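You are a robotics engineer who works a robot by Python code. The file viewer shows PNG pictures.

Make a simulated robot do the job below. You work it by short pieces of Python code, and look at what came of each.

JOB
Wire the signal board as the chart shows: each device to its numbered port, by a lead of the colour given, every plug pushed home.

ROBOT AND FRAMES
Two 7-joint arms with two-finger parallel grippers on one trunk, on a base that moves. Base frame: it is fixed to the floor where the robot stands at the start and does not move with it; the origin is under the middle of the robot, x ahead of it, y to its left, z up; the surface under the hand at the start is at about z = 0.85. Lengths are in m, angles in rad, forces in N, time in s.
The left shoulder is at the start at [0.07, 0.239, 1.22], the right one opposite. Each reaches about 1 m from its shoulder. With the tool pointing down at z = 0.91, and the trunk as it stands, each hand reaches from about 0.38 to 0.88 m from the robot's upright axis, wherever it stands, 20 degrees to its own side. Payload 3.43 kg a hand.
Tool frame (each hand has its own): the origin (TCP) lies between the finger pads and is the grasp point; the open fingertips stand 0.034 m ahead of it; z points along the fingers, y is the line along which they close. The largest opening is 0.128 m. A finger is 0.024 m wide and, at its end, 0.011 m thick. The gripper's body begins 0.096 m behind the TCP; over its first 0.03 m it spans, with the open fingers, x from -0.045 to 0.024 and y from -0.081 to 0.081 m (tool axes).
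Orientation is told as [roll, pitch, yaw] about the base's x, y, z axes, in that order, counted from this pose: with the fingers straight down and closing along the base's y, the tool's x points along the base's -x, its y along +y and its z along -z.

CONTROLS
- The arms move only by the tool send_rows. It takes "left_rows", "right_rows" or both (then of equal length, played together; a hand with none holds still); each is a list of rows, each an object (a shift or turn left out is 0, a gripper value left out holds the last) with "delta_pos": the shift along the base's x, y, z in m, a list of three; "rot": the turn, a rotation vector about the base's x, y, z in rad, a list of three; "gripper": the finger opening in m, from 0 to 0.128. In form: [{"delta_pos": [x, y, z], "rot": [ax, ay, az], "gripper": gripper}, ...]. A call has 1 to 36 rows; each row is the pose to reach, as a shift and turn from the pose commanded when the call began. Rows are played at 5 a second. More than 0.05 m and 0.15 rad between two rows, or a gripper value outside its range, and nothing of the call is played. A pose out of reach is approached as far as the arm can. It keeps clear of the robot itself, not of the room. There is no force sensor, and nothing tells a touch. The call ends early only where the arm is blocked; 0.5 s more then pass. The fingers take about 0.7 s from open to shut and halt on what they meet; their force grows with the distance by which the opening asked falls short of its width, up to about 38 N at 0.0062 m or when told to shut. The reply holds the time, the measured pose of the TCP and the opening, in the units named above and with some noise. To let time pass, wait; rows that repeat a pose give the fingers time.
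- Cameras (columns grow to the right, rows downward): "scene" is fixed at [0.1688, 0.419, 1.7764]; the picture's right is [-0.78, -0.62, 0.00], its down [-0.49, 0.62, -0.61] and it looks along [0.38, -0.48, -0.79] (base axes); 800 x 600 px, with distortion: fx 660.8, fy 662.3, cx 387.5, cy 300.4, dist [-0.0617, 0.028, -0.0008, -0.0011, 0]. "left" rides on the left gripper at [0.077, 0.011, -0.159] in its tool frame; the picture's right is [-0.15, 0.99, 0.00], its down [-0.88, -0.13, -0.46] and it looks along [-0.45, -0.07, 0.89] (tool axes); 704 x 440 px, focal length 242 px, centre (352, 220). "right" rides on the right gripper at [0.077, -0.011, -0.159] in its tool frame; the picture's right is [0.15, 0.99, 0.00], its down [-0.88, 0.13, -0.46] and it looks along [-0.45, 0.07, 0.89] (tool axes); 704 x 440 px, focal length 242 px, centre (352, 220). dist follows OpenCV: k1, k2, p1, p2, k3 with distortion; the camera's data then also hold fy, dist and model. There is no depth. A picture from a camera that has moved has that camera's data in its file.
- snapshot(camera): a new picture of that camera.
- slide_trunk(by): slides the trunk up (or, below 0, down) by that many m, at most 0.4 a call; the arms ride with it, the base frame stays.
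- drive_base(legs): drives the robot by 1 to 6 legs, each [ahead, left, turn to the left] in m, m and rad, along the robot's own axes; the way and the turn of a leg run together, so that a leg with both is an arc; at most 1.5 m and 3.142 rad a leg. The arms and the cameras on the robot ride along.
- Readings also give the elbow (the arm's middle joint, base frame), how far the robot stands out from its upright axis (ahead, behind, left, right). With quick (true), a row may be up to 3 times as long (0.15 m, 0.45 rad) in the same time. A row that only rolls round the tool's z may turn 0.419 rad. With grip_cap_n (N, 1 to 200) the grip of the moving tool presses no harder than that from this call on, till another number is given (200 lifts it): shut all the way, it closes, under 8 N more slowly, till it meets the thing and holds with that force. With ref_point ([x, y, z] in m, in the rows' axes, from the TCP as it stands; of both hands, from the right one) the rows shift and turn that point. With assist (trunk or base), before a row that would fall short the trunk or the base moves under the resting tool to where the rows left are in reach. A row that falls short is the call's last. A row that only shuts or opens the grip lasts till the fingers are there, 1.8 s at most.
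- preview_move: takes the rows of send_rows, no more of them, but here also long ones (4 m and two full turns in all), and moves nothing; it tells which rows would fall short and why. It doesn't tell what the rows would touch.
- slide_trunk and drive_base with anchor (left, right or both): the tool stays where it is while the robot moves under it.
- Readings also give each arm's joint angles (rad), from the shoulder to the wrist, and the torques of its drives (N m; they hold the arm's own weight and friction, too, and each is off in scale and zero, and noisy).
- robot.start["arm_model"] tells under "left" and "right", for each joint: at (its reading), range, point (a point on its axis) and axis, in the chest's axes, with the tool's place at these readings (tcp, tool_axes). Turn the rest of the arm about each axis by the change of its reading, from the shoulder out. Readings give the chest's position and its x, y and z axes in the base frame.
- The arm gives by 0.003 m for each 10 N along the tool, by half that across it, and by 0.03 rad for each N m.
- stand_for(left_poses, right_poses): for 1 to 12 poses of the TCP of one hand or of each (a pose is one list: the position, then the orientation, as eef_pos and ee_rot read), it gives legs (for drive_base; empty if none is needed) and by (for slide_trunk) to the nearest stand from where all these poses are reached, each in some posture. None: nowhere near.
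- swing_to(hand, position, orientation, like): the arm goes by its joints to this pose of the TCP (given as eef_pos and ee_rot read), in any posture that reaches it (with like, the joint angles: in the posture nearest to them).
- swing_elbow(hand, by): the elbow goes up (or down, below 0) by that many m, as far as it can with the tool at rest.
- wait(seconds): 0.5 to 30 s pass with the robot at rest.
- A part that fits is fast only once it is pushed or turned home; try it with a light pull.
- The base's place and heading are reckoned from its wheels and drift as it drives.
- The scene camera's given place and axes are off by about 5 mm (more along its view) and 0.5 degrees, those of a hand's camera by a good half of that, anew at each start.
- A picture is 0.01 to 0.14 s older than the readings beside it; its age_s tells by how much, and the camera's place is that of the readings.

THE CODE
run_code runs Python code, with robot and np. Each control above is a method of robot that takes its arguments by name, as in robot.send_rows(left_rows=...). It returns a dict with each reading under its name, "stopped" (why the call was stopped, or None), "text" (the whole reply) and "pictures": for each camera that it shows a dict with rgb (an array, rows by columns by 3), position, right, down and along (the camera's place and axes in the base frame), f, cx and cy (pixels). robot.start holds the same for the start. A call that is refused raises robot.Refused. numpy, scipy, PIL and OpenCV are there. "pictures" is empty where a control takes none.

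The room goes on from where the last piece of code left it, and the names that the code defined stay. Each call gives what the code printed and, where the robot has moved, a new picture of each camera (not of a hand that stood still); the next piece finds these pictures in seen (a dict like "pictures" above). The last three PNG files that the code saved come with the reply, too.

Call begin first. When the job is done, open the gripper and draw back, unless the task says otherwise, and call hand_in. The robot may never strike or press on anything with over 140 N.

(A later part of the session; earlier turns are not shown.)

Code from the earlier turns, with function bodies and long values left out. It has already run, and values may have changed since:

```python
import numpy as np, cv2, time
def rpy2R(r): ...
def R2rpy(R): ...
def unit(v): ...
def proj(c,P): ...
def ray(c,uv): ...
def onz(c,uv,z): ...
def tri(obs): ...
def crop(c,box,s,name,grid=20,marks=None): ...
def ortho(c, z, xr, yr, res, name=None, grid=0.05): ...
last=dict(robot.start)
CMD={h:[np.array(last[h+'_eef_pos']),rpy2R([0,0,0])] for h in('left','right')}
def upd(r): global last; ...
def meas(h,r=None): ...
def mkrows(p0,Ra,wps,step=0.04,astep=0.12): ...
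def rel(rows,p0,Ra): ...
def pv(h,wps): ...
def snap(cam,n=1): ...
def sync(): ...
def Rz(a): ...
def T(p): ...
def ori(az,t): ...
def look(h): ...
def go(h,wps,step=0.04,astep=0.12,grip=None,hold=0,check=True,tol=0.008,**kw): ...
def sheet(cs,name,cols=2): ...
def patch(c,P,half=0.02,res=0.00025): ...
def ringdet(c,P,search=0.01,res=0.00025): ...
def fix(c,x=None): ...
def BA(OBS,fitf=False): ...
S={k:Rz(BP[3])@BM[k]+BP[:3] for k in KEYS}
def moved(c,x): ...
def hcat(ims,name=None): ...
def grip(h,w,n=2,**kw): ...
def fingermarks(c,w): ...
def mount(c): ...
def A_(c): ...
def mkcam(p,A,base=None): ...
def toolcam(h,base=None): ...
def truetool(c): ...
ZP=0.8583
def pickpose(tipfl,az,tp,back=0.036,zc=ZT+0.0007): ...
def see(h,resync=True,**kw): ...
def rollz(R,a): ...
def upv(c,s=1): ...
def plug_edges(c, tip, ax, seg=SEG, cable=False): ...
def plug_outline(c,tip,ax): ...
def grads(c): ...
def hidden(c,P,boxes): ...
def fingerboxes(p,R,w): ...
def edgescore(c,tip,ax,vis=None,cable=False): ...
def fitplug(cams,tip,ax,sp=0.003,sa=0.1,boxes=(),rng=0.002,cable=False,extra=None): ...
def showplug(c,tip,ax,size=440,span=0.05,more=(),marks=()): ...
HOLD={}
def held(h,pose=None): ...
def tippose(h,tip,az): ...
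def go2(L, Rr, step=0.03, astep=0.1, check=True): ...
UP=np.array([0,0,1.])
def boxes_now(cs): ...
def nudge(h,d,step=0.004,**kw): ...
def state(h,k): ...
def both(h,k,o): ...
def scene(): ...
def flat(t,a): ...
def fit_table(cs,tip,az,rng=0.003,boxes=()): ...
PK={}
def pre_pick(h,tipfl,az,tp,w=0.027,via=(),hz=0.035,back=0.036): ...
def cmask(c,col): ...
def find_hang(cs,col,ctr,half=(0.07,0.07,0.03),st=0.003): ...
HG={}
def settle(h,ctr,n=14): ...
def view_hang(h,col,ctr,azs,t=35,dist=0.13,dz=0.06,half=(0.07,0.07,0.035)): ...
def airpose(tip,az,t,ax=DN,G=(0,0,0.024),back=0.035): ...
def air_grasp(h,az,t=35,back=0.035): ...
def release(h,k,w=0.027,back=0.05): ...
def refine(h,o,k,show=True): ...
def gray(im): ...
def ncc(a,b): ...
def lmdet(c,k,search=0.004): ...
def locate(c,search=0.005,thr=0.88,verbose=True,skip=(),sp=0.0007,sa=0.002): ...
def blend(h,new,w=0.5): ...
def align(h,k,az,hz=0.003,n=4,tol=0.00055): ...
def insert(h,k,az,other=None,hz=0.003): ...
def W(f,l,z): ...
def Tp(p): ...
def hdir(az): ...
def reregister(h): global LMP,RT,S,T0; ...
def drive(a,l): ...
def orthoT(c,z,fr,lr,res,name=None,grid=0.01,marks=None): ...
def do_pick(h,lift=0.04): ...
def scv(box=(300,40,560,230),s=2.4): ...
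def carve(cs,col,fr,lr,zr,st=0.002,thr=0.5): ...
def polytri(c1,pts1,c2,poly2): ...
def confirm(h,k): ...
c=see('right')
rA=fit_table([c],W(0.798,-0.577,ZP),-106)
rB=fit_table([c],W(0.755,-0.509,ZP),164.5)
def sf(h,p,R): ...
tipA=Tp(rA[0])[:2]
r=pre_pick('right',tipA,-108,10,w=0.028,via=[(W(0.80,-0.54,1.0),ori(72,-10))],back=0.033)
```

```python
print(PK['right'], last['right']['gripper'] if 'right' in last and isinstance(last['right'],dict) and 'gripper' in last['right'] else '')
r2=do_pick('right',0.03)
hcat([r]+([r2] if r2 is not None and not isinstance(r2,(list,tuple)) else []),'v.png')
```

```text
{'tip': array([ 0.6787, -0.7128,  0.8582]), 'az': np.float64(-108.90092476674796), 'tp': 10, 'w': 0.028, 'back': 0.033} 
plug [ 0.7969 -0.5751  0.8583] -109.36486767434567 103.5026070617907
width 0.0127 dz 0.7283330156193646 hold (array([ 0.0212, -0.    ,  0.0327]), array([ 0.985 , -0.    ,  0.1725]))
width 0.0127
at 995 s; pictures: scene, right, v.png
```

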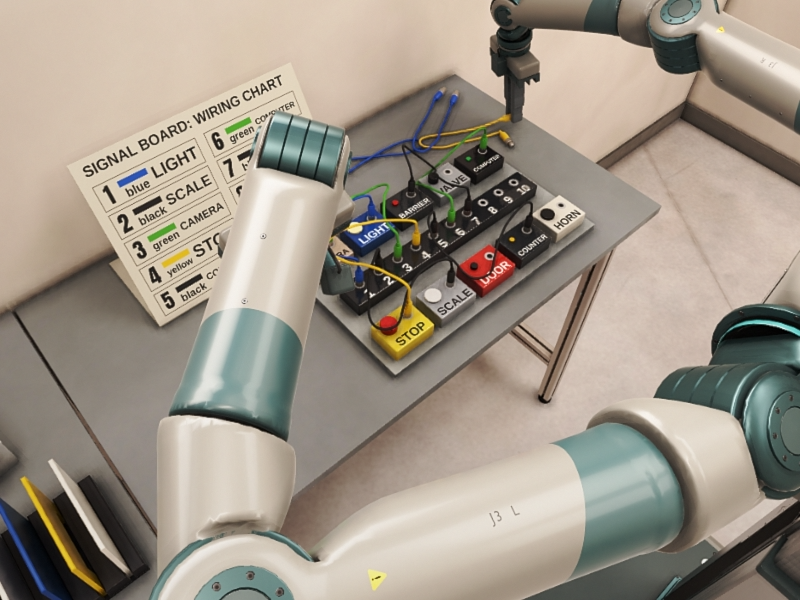

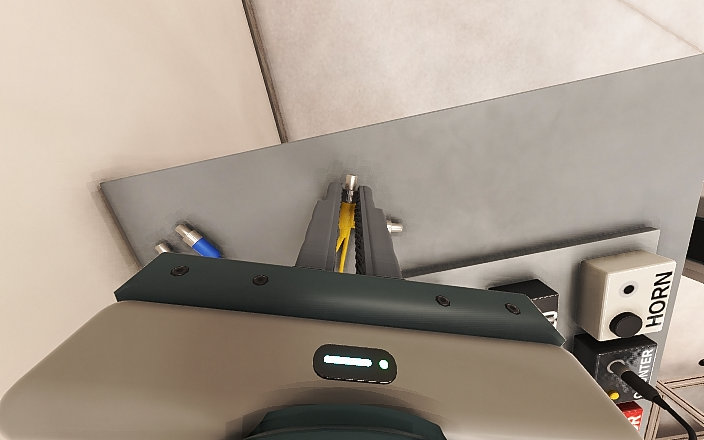

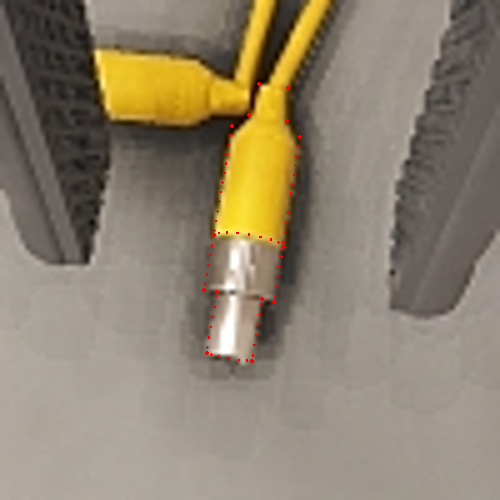

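```python
p,R=CMD['right']; print(Tp(p))
go('right',[(W(0.765,-0.62,0.92),R)],step=0.012)
c1=scene(); i1=scv((380,60,600,220),3)
go('right',[(W(0.73,-0.68,0.92),R)],step=0.012)
c1=scene(); i2=scv((380,60,600,220),3)
hcat([i1,i2],'v.png')
```

```text
[ 0.8048 -0.5493  0.9153]
at 1000 s; pictures: scene, right, v.png
```

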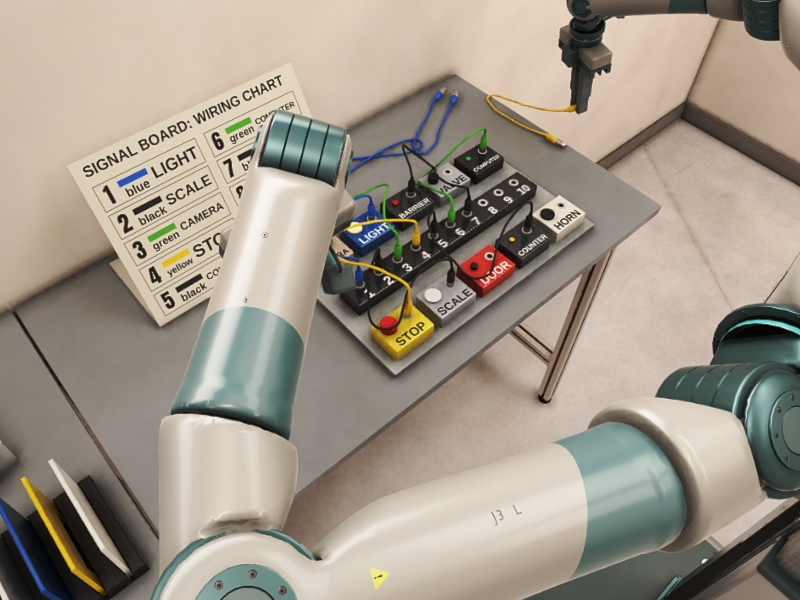

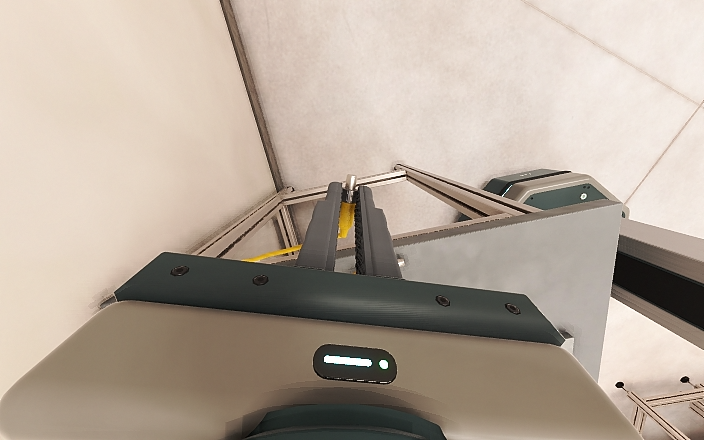

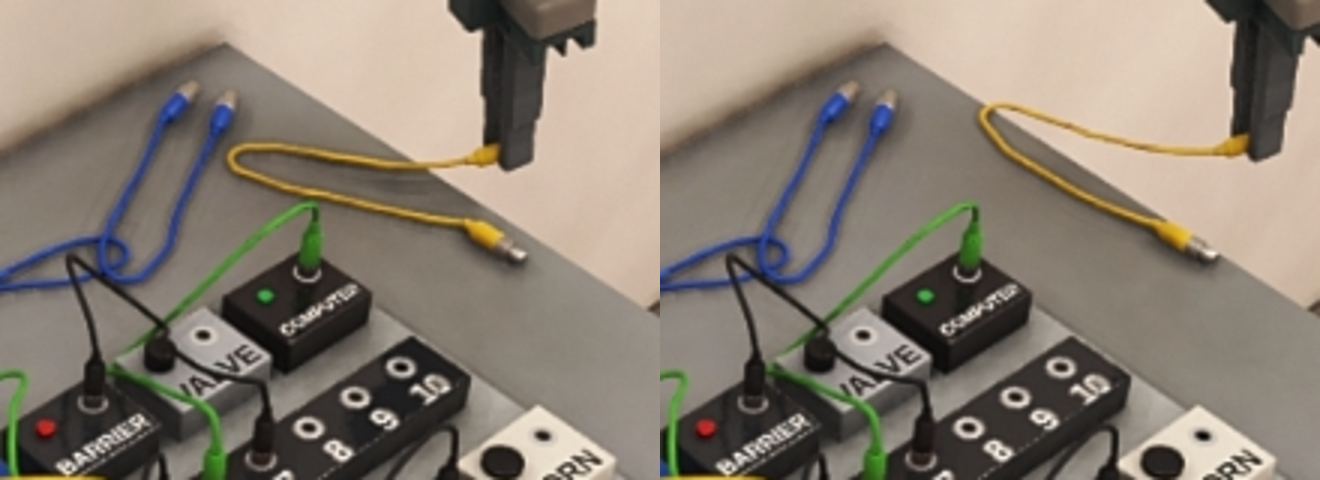

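```python
p,R=CMD['right']
go('right',[(W(0.74,-0.59,0.98),R),(W(0.73,-0.55,1.10),ori(72,0)),(W(0.70,-0.55,1.22),ori(72,15))],step=0.02)
c1=scene(); i1=scv((380,0,700,260),2)
go('right',[(W(0.68,-0.55,1.35),ori(75,40)),(W(0.66,-0.52,1.45),ori(75,60))],step=0.02)
c1=scene(); i2=scv((380,0,700,260),2)
hcat([i1,i2],'v.png')
```

```text
at 1010 s; pictures: scene, right, v.png
```

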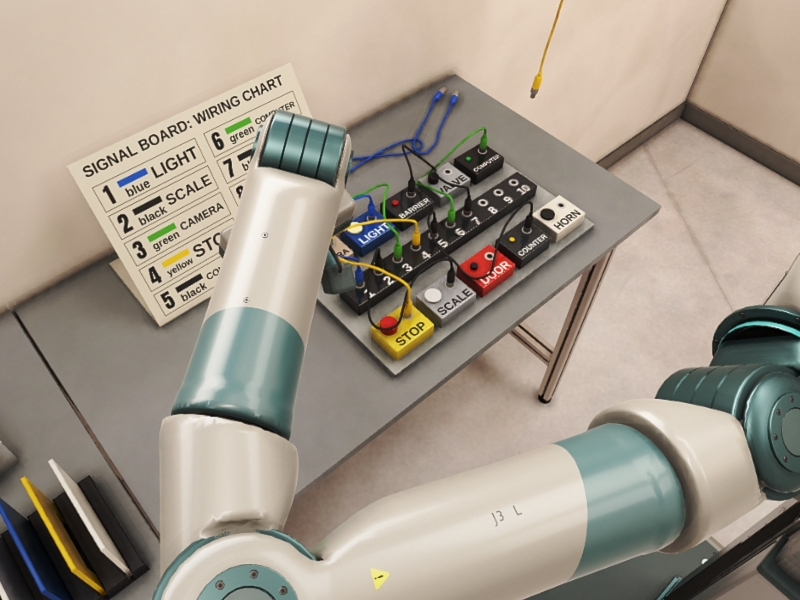

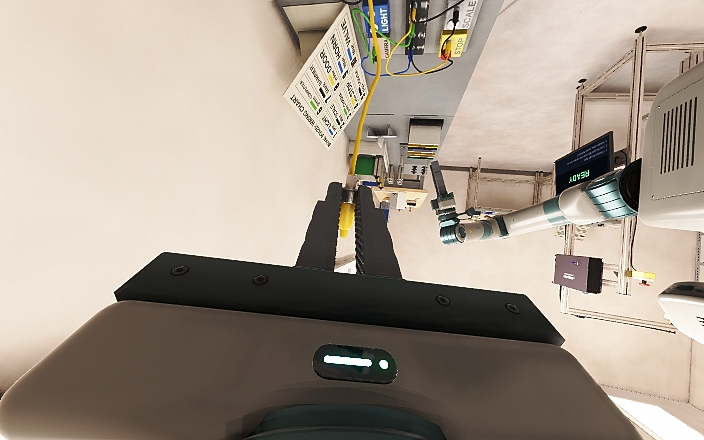

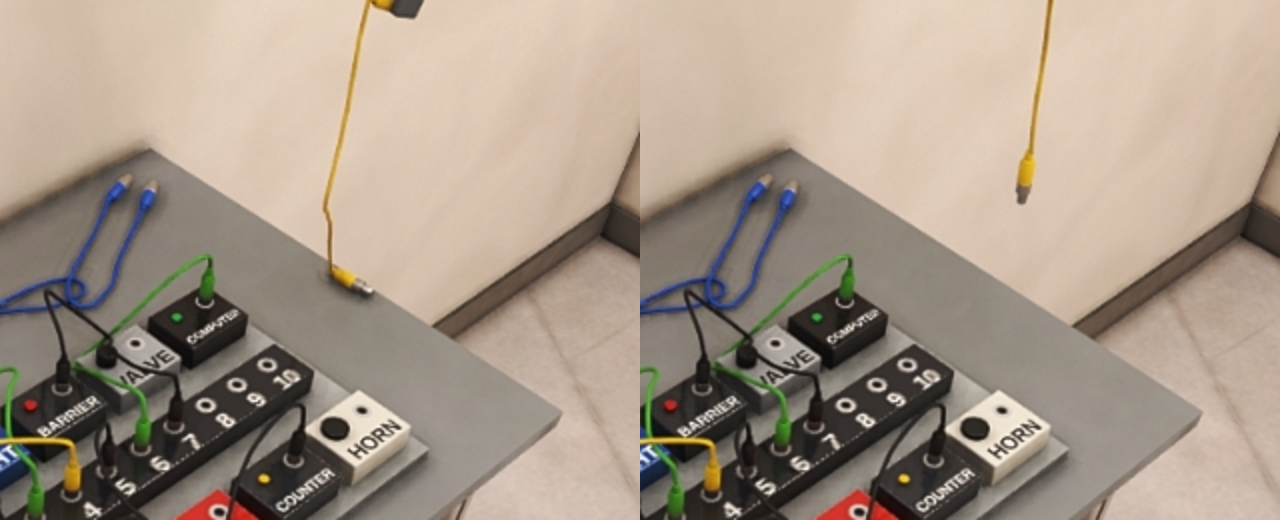

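```python
go('right',[(W(0.63,-0.41,1.47),ori(75,60))],step=0.012)
robot.wait(seconds=2)
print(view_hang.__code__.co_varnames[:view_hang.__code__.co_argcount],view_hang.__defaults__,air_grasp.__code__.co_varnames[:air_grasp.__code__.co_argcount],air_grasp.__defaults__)
go('left',[(W(0.55,0.0,1.22),ori(-30,35))])
r=view_hang('left','yellow',W(0.65,-0.34,1.08),(-45,-5),half=(.08,.08,.04))
print(HG.keys() if isinstance(HG,dict) else HG)
hcat(r if isinstance(r,list) else [r],'v.png')
```

```text
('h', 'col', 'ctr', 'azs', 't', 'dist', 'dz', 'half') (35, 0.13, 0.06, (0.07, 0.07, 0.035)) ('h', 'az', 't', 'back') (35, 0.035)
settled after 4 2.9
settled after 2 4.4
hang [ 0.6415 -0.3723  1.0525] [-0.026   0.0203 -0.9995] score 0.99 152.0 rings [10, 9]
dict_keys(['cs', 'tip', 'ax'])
at 1036 s; pictures: scene, right, left, v.png
```

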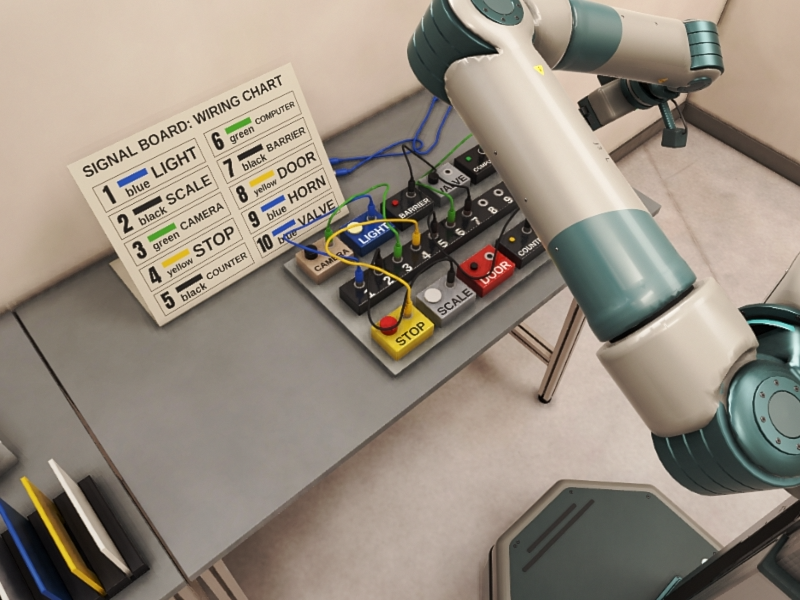

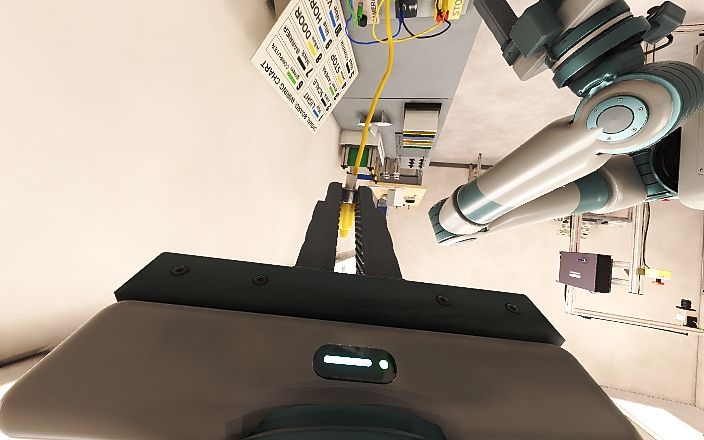

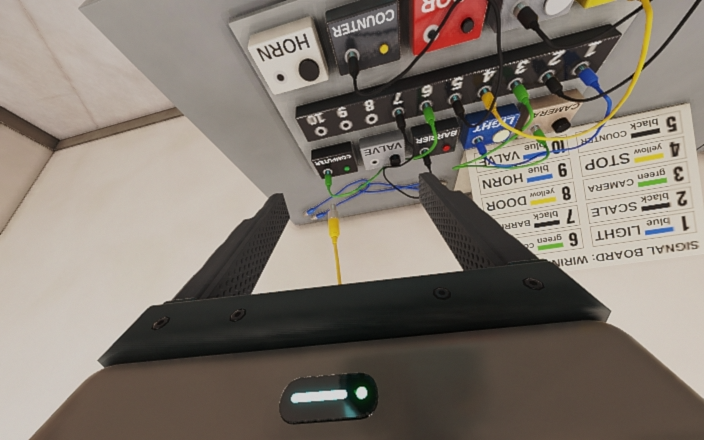

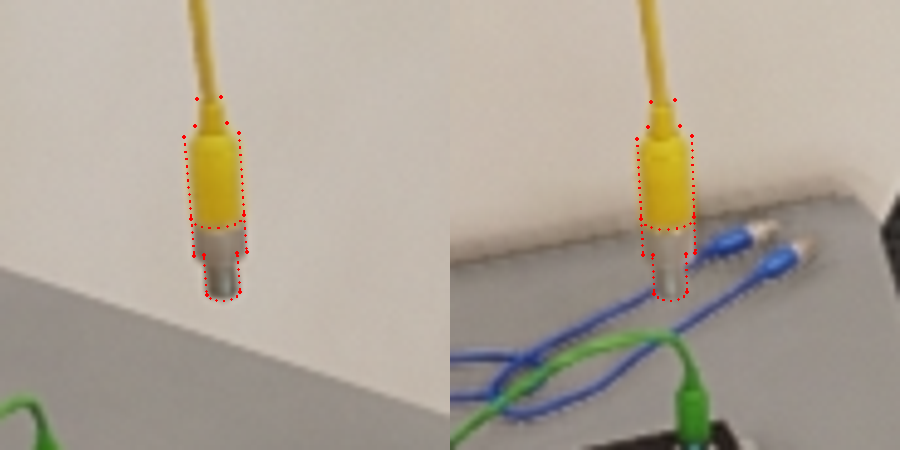

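```python
r=air_grasp('left',-5,35,back=0.038)
hcat(r if isinstance(r,list) else [r],'v.png')
print(HOLD['left'])
```

```text
plug [ 0.6417 -0.3724  1.0528] [-0.0096  0.004  -0.9999] single-view shift [ 0.4287 -0.1998 -0.2838] in tool [ 0.0212 -0.0008  0.056 ] [ 0.5687 -0.0032  0.8225]
width 0.0123
(array([ 0.0212, -0.    ,  0.056 ]), array([ 0.5687, -0.    ,  0.8225]))
at 1042 s; pictures: scene, left, v.png
```

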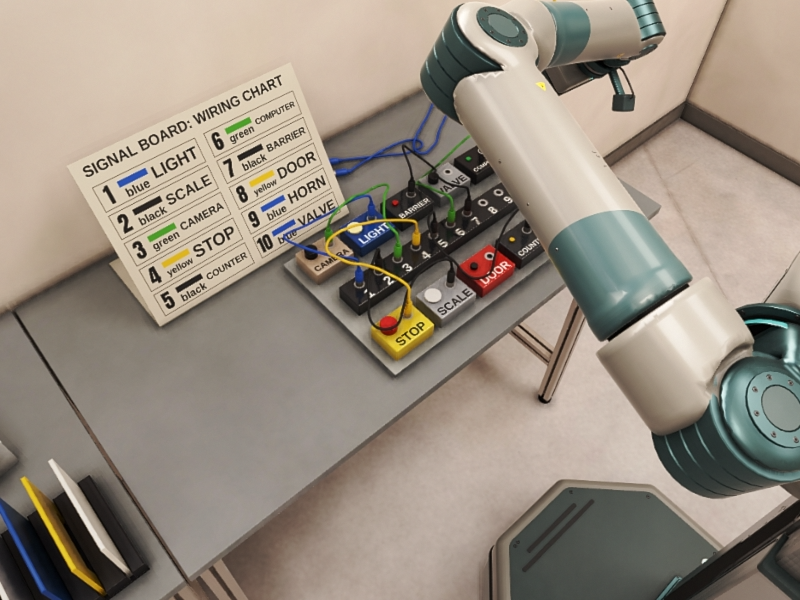

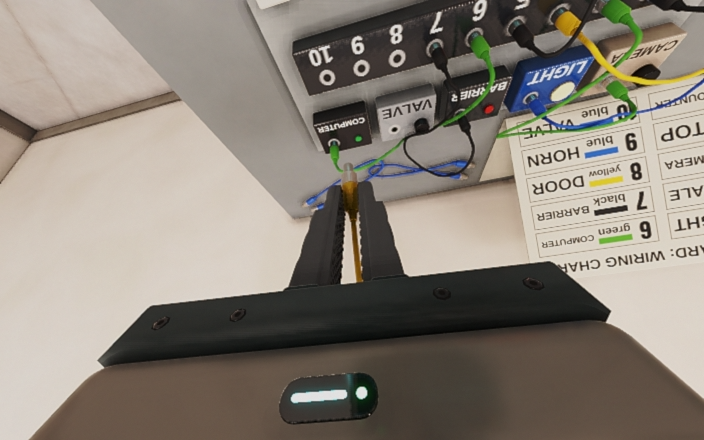

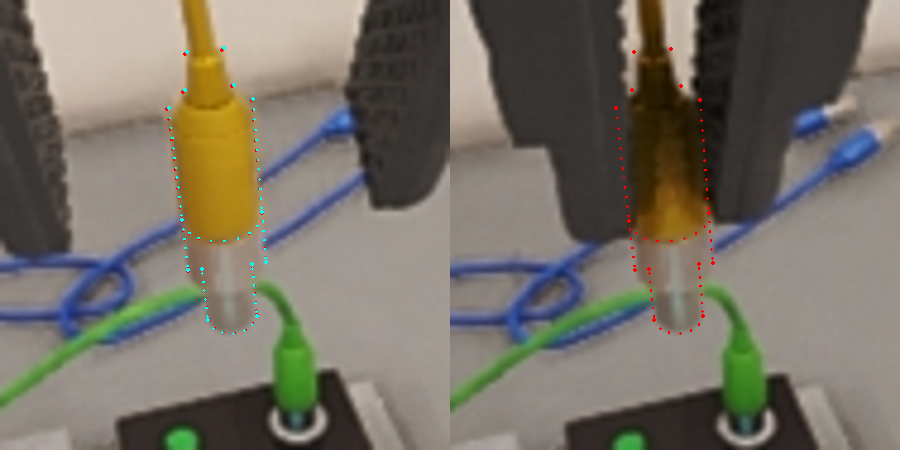

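```python
go2((W(0.612,-0.33,1.15),ori(-5,35)),(W(0.65,-0.50,1.37),ori(75,60)))
go2((W(0.61,-0.28,1.27),ori(-8,38)),(W(0.66,-0.52,1.26),ori(78,60)))
print(pv('left',[(W(0.60,-0.30,1.46),ori(-10,50))]))
c=see('right'); hcat([upv(c,1)],'v.png')
```

```text
every row is in reach
no rings
at 1047 s; pictures: scene, right, left, v.png
```

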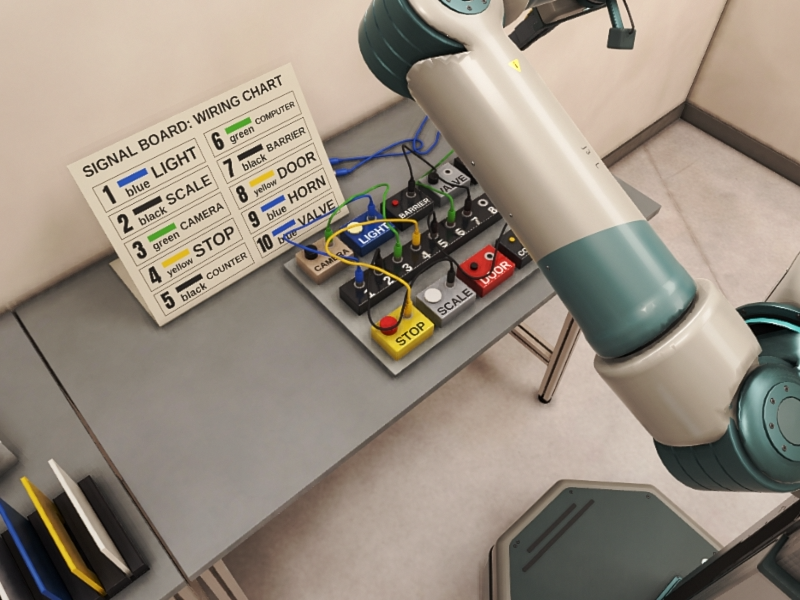

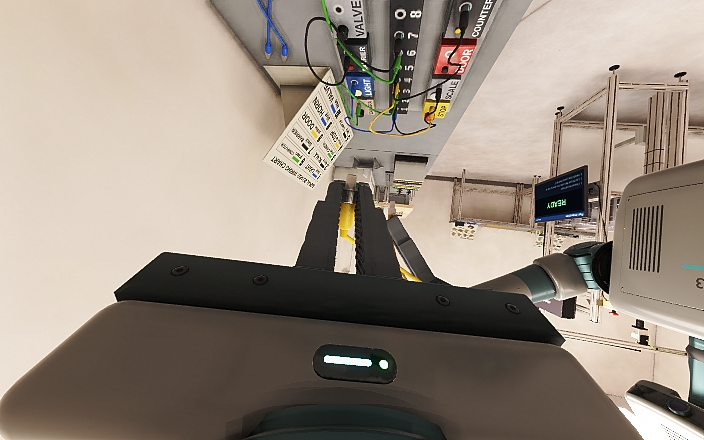

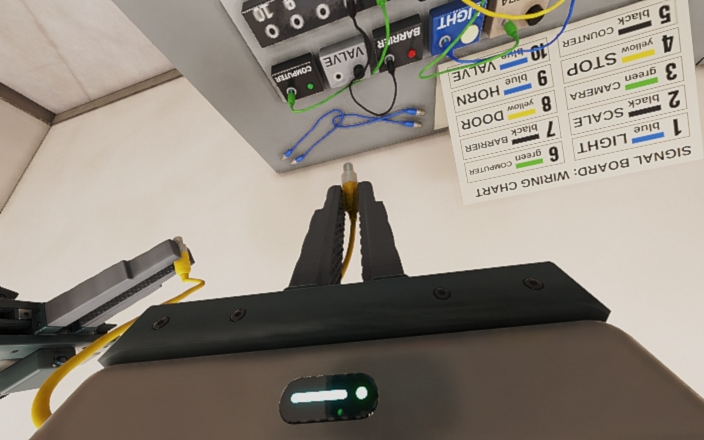

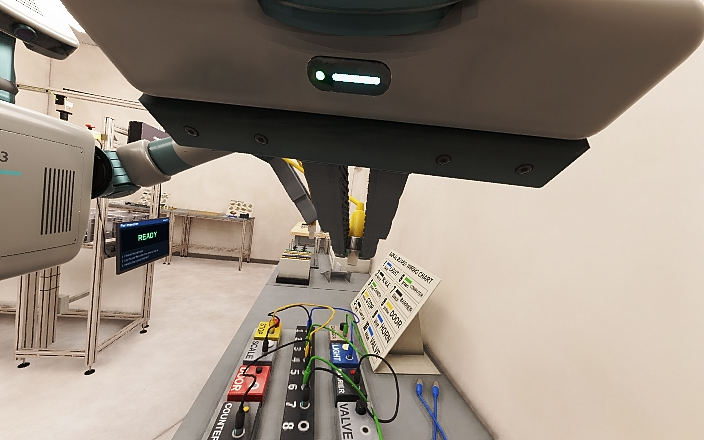

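```python
go2((W(0.605,-0.29,1.35),ori(-10,44)),(W(0.67,-0.50,1.22),ori(80,60)),step=0.015)
cl=snap('left'); c=snap('right'); hcat([upv(cl,1),upv(c,1)],'v.png')
```

```text
at 1048 s; pictures: scene, right, left, v.png
```

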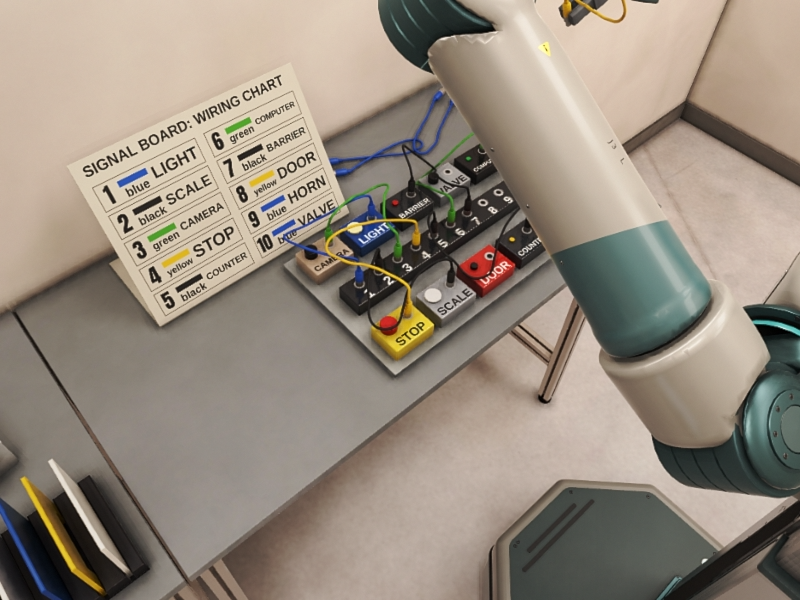

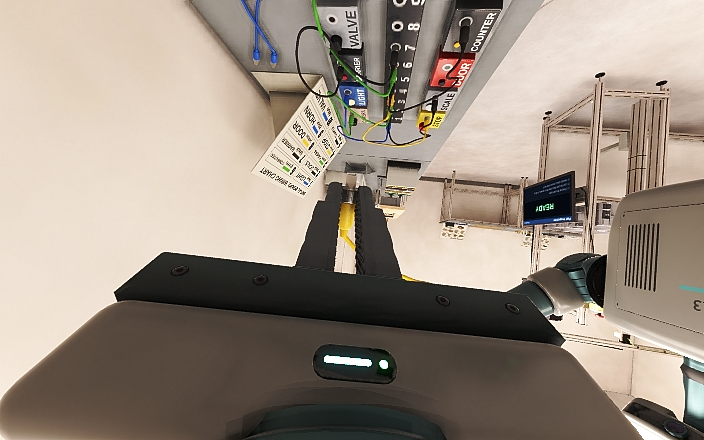

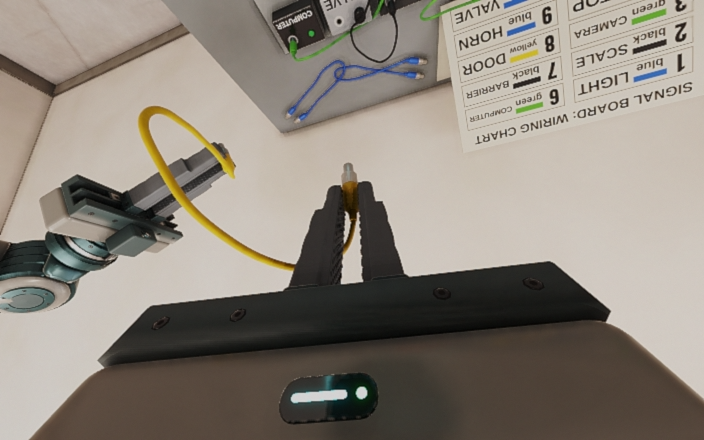

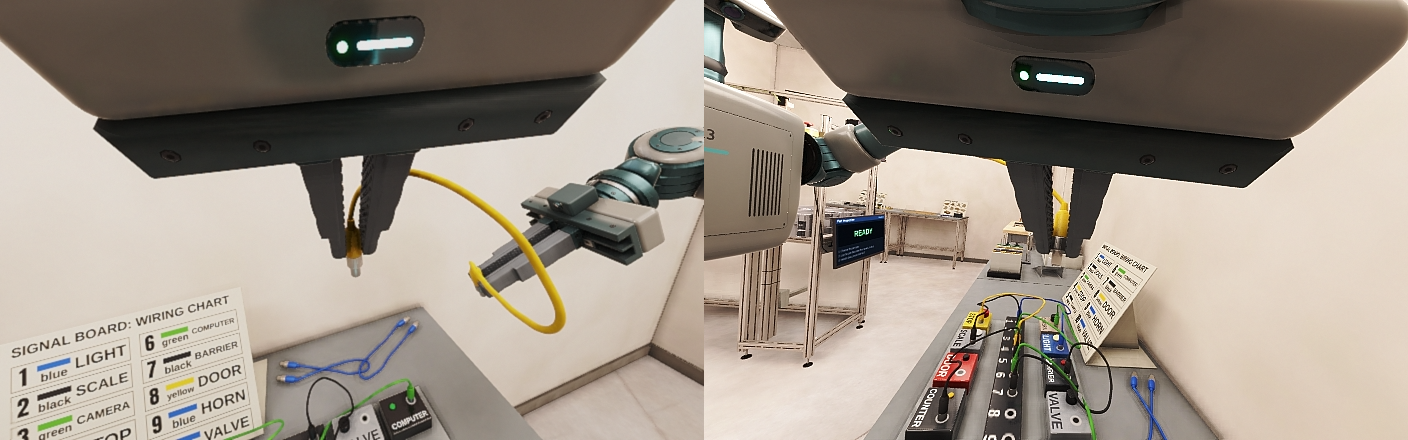

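```python
go2((W(0.61,-0.30,1.46),ori(-10,50)),(W(0.645,-0.42,1.20),ori(80,60)),step=0.015)
go('right',[(W(0.635,-0.385,1.135),ori(80,60))],step=0.012)
cl=snap('left'); c=snap('right'); hcat([upv(cl,1),upv(c,1)],'v.png')
```

```text
at 1055 s; pictures: scene, right, left, v.png
```

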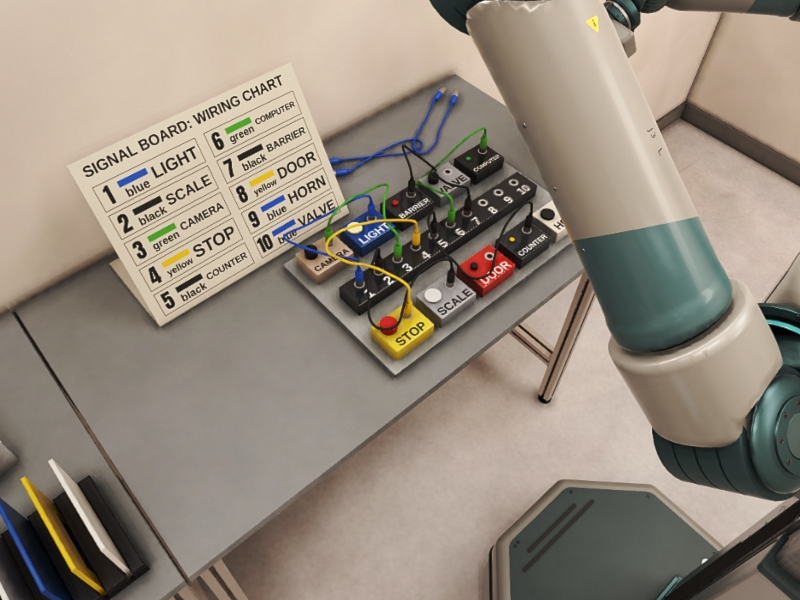

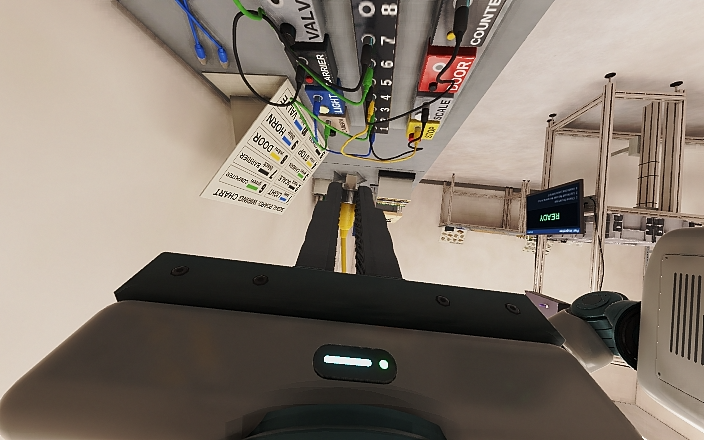

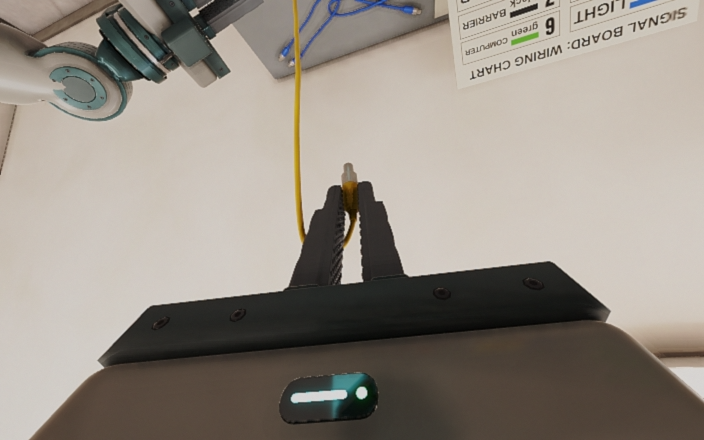

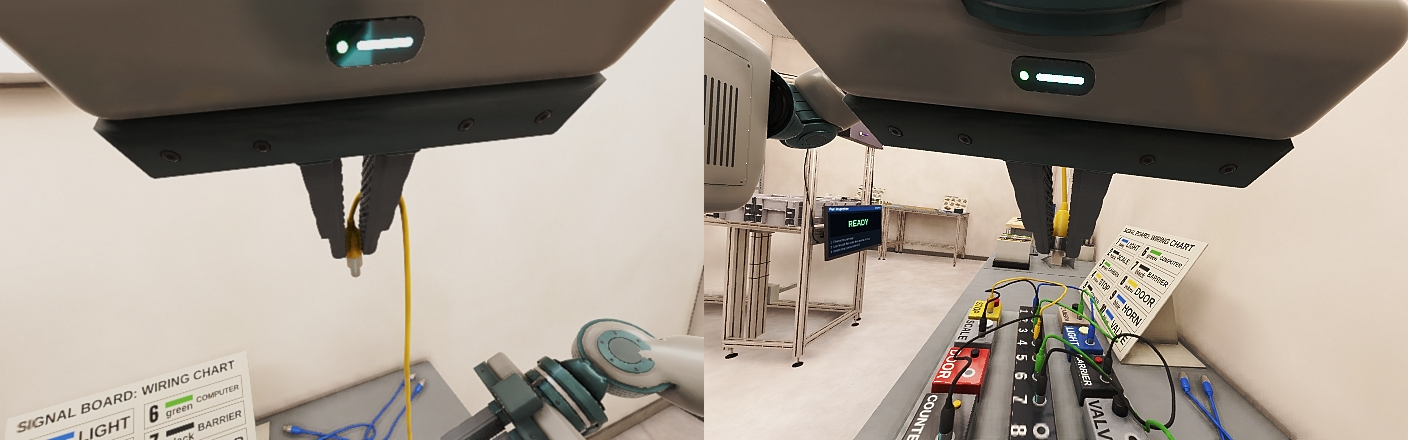

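```python
grip('right',0.08)
p,R=CMD['right']
go('right',[(p-hdir(80)*0.07+UP*0.01,R)],step=0.02)
robot.wait(seconds=3)
r=view_hang('right','yellow',W(0.62,-0.335,1.07),(55,90),half=(.06,.06,.04))
hcat(r if isinstance(r,list) else [r],'v.png')
```

```text
settled after 7 12.5
settled after 3 11.0
hang [ 0.5917 -0.3392  1.0999] [-0.0307 -0.0485 -0.9984] score 1.0 163.8 rings [9, 8]
at 1076 s; pictures: scene, right, v.png
```

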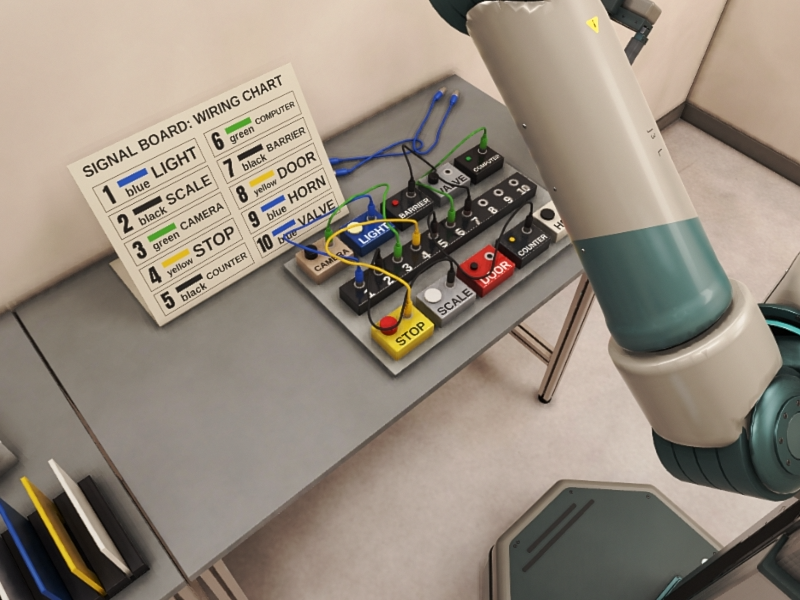

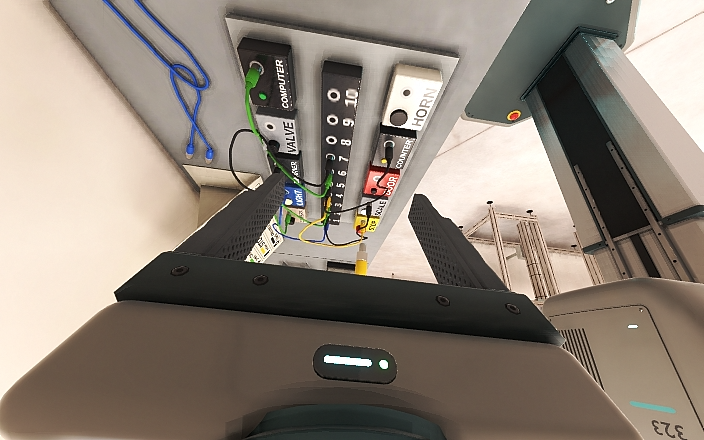

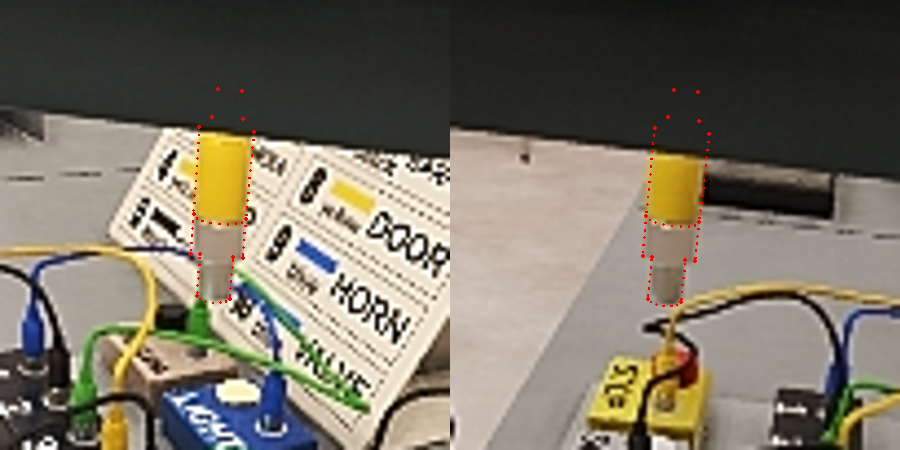

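```python
r=air_grasp('right',85,38,back=0.038)
hcat(r if isinstance(r,list) else [r],'v.png')
print(HOLD['right'])
```

```text
plug [ 0.5918 -0.3392  1.1001] [-0.0093 -0.0368 -0.9993] single-view shift [-0.6633  0.3211 -0.179 ] in tool [0.0227 0.0008 0.0543] [0.6232 0.0019 0.7821]
width 0.0121
(array([0.0227, 0.    , 0.0543]), array([0.6232, 0.    , 0.7821]))
at 1081 s; pictures: scene, right, v.png
```

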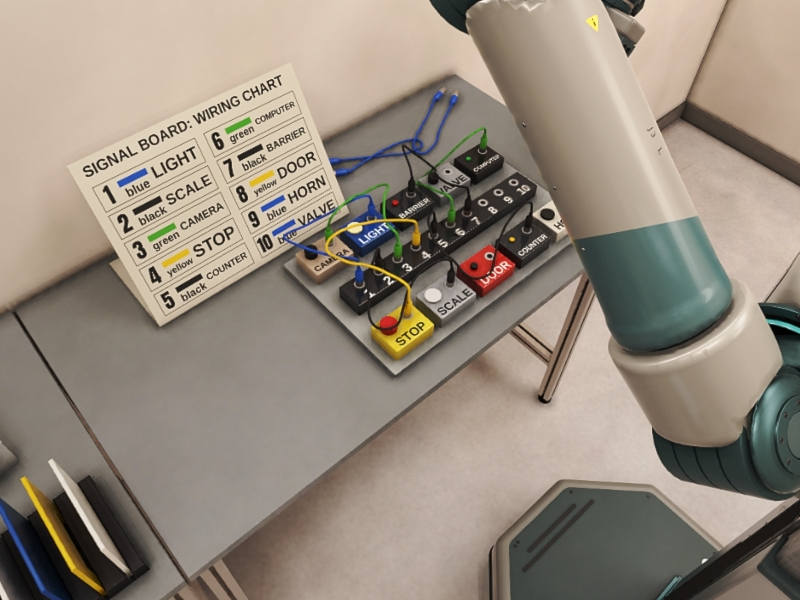

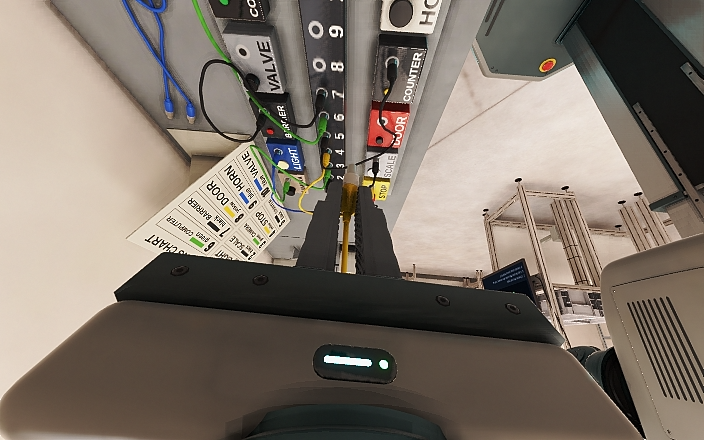

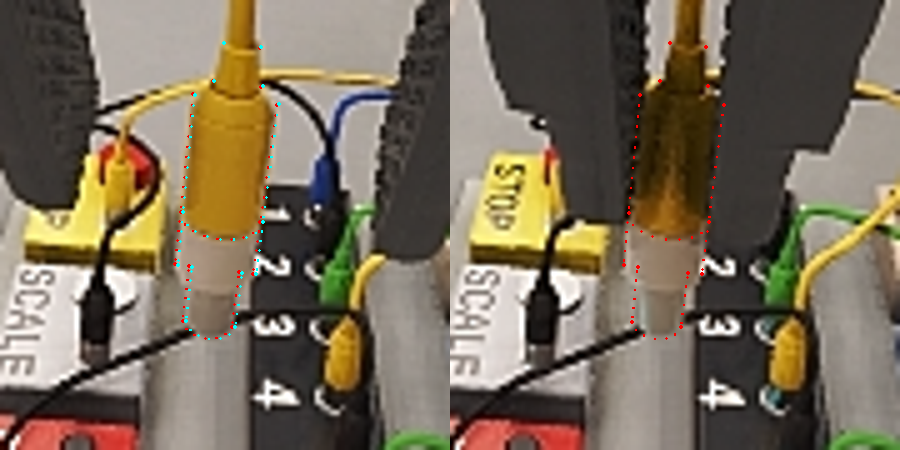

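```python
go('left',[(W(0.60,-0.22,1.36),ori(-10,45))],step=0.02)
go2(tippose('left',W(0.60,-0.14,1.17),-10),tippose('right',W(0.64,-0.33,1.06),88),step=0.02)
go2(tippose('left',W(0.59,-0.13,1.09),-10),tippose('right',W(0.654,-0.308,0.98),88),step=0.02)
cl=see('left'); c=see('right'); hcat([upv(cl,1),upv(c,1)],'v.png')
```

```text
left 12 marks dx [-1.3 -0.3 -1.1  0.6 -0.3  0.4] res med 0.41 max 1.41
right 15 marks dx [ 1.6 -0.  -1.7 -0.3 -0.3  0.1] res med 0.93 max 2.31
at 1089 s; pictures: scene, right, left, v.png
```

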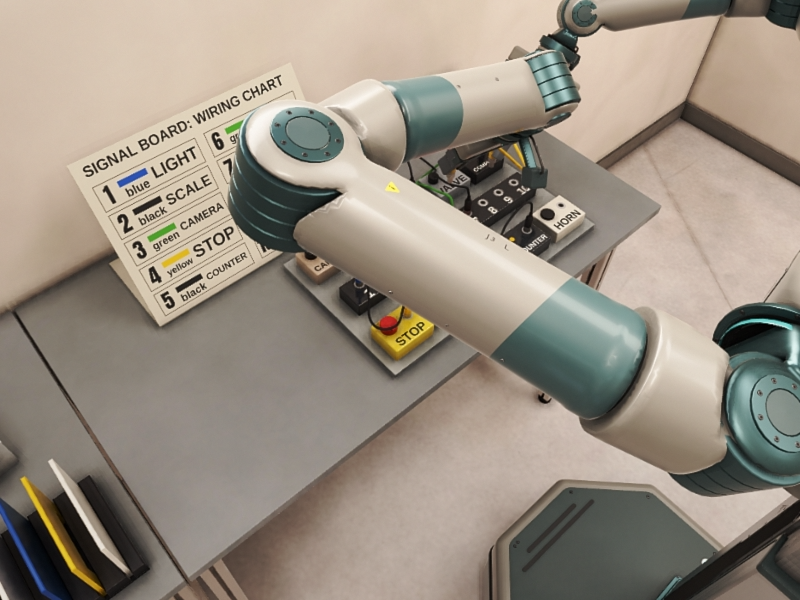

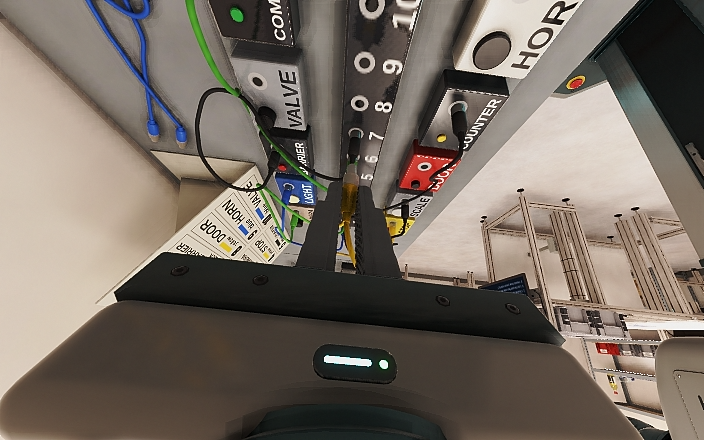

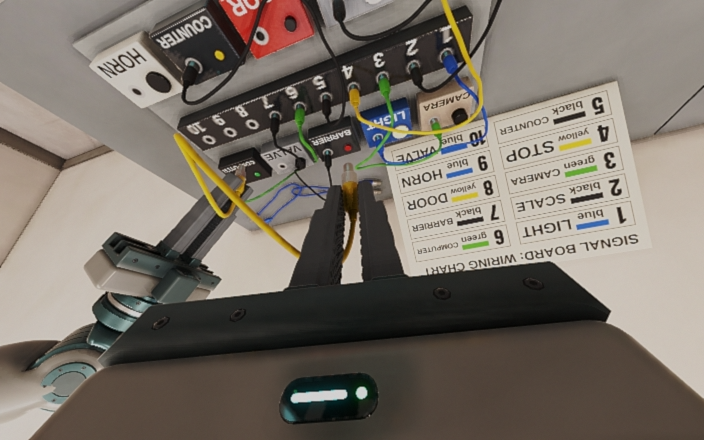

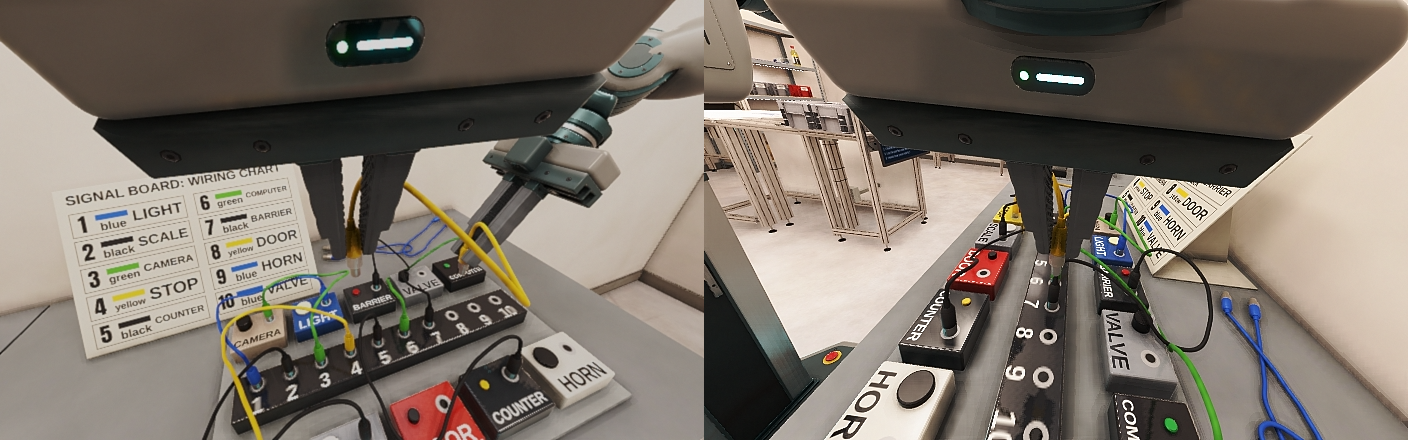

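```python
go2(tippose('left',W(0.59,-0.14,1.07),-10),tippose('right',S['8']+UP*0.02,88),step=0.015)
new,ims=refine('right','left','8')
print(new,HOLD['right'])
hcat(ims if isinstance(ims,list) else [ims],'v.png')
```

```text
refine [ 0.5712 -0.6502  0.9081] [ 0.0007 -0.0066 -1.    ] rings 18 12 hold (array([ 0.0227, -0.0006,  0.0532]), array([ 0.6299, -0.    ,  0.7767]))
(array([ 0.0227, -0.0006,  0.0532]), array([ 0.6299, -0.    ,  0.7767])) (array([0.0227, 0.    , 0.0543]), array([0.6232, 0.    , 0.7821]))
at 1092 s; pictures: scene, right, left, v.png
```

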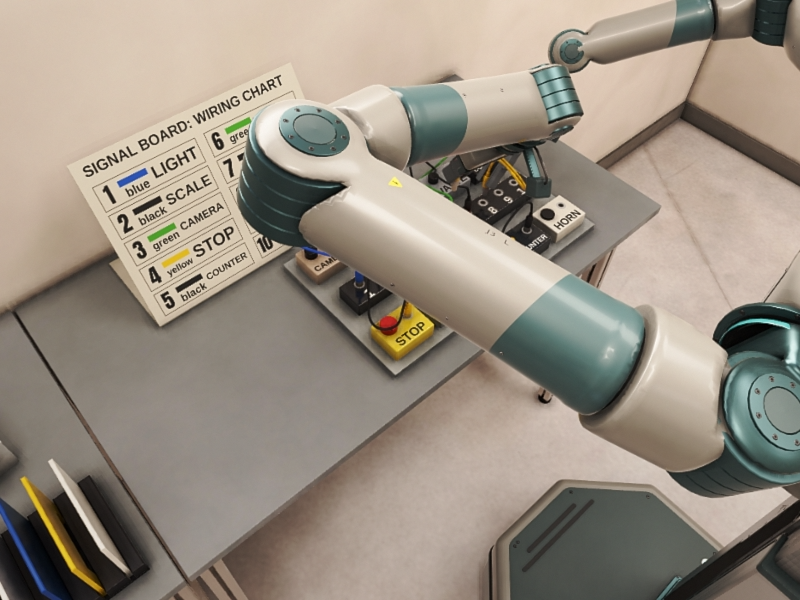

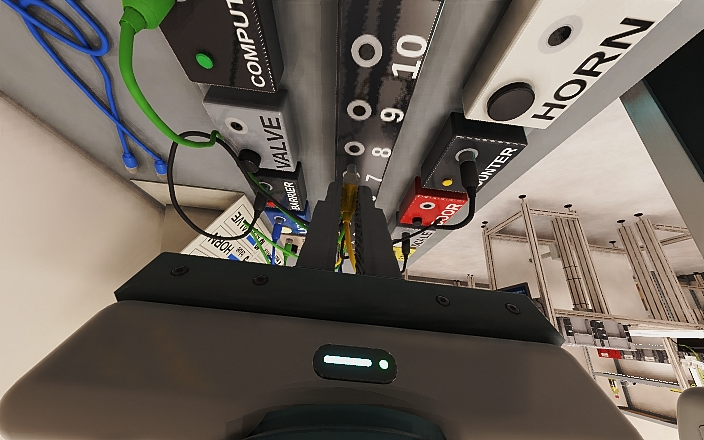

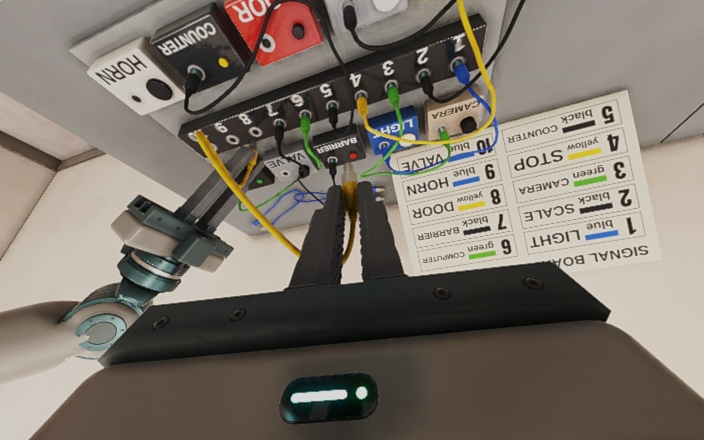

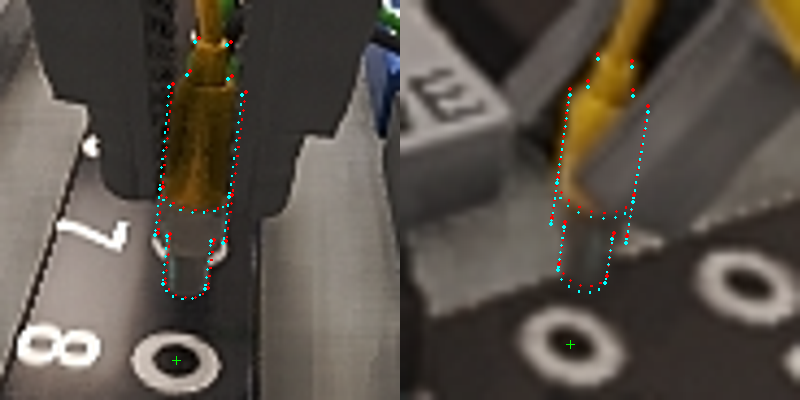

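```python
blend('right',(new[0]*np.array([1,0,1]),new[1]),0.6)
ims=insert('right','8',88)
hcat(ims,'ins.png')
```

```text
align 13 [-0.74  0.5  -0.49]
align 13 [ 0.    0.56 -0.01]
align 12 [ 0.12 -0.1   0.5 ]
11 rings; tip [-0.16  0.47 -4.  ] cmd [ 0.12 -0.1  -5.5 ] read [ 1.1  0.4 -4.1] w 0.0121
12 rings; tip [ -0.15   0.55 -12.05] cmd [  0.12  -0.1  -16.  ] read [  0.3   0.4 -12.5] w 0.0121
13 rings; tip [ -0.15   0.53 -12.32] cmd [  0.12  -0.1  -17.8 ] read [  0.3   0.5 -12.8] w 0.0121
torque [21.48, 1.0, 6.22, -2.55, -1.09, 0.01, -0.15]
at 1100 s; pictures: scene, right, ins.png
```

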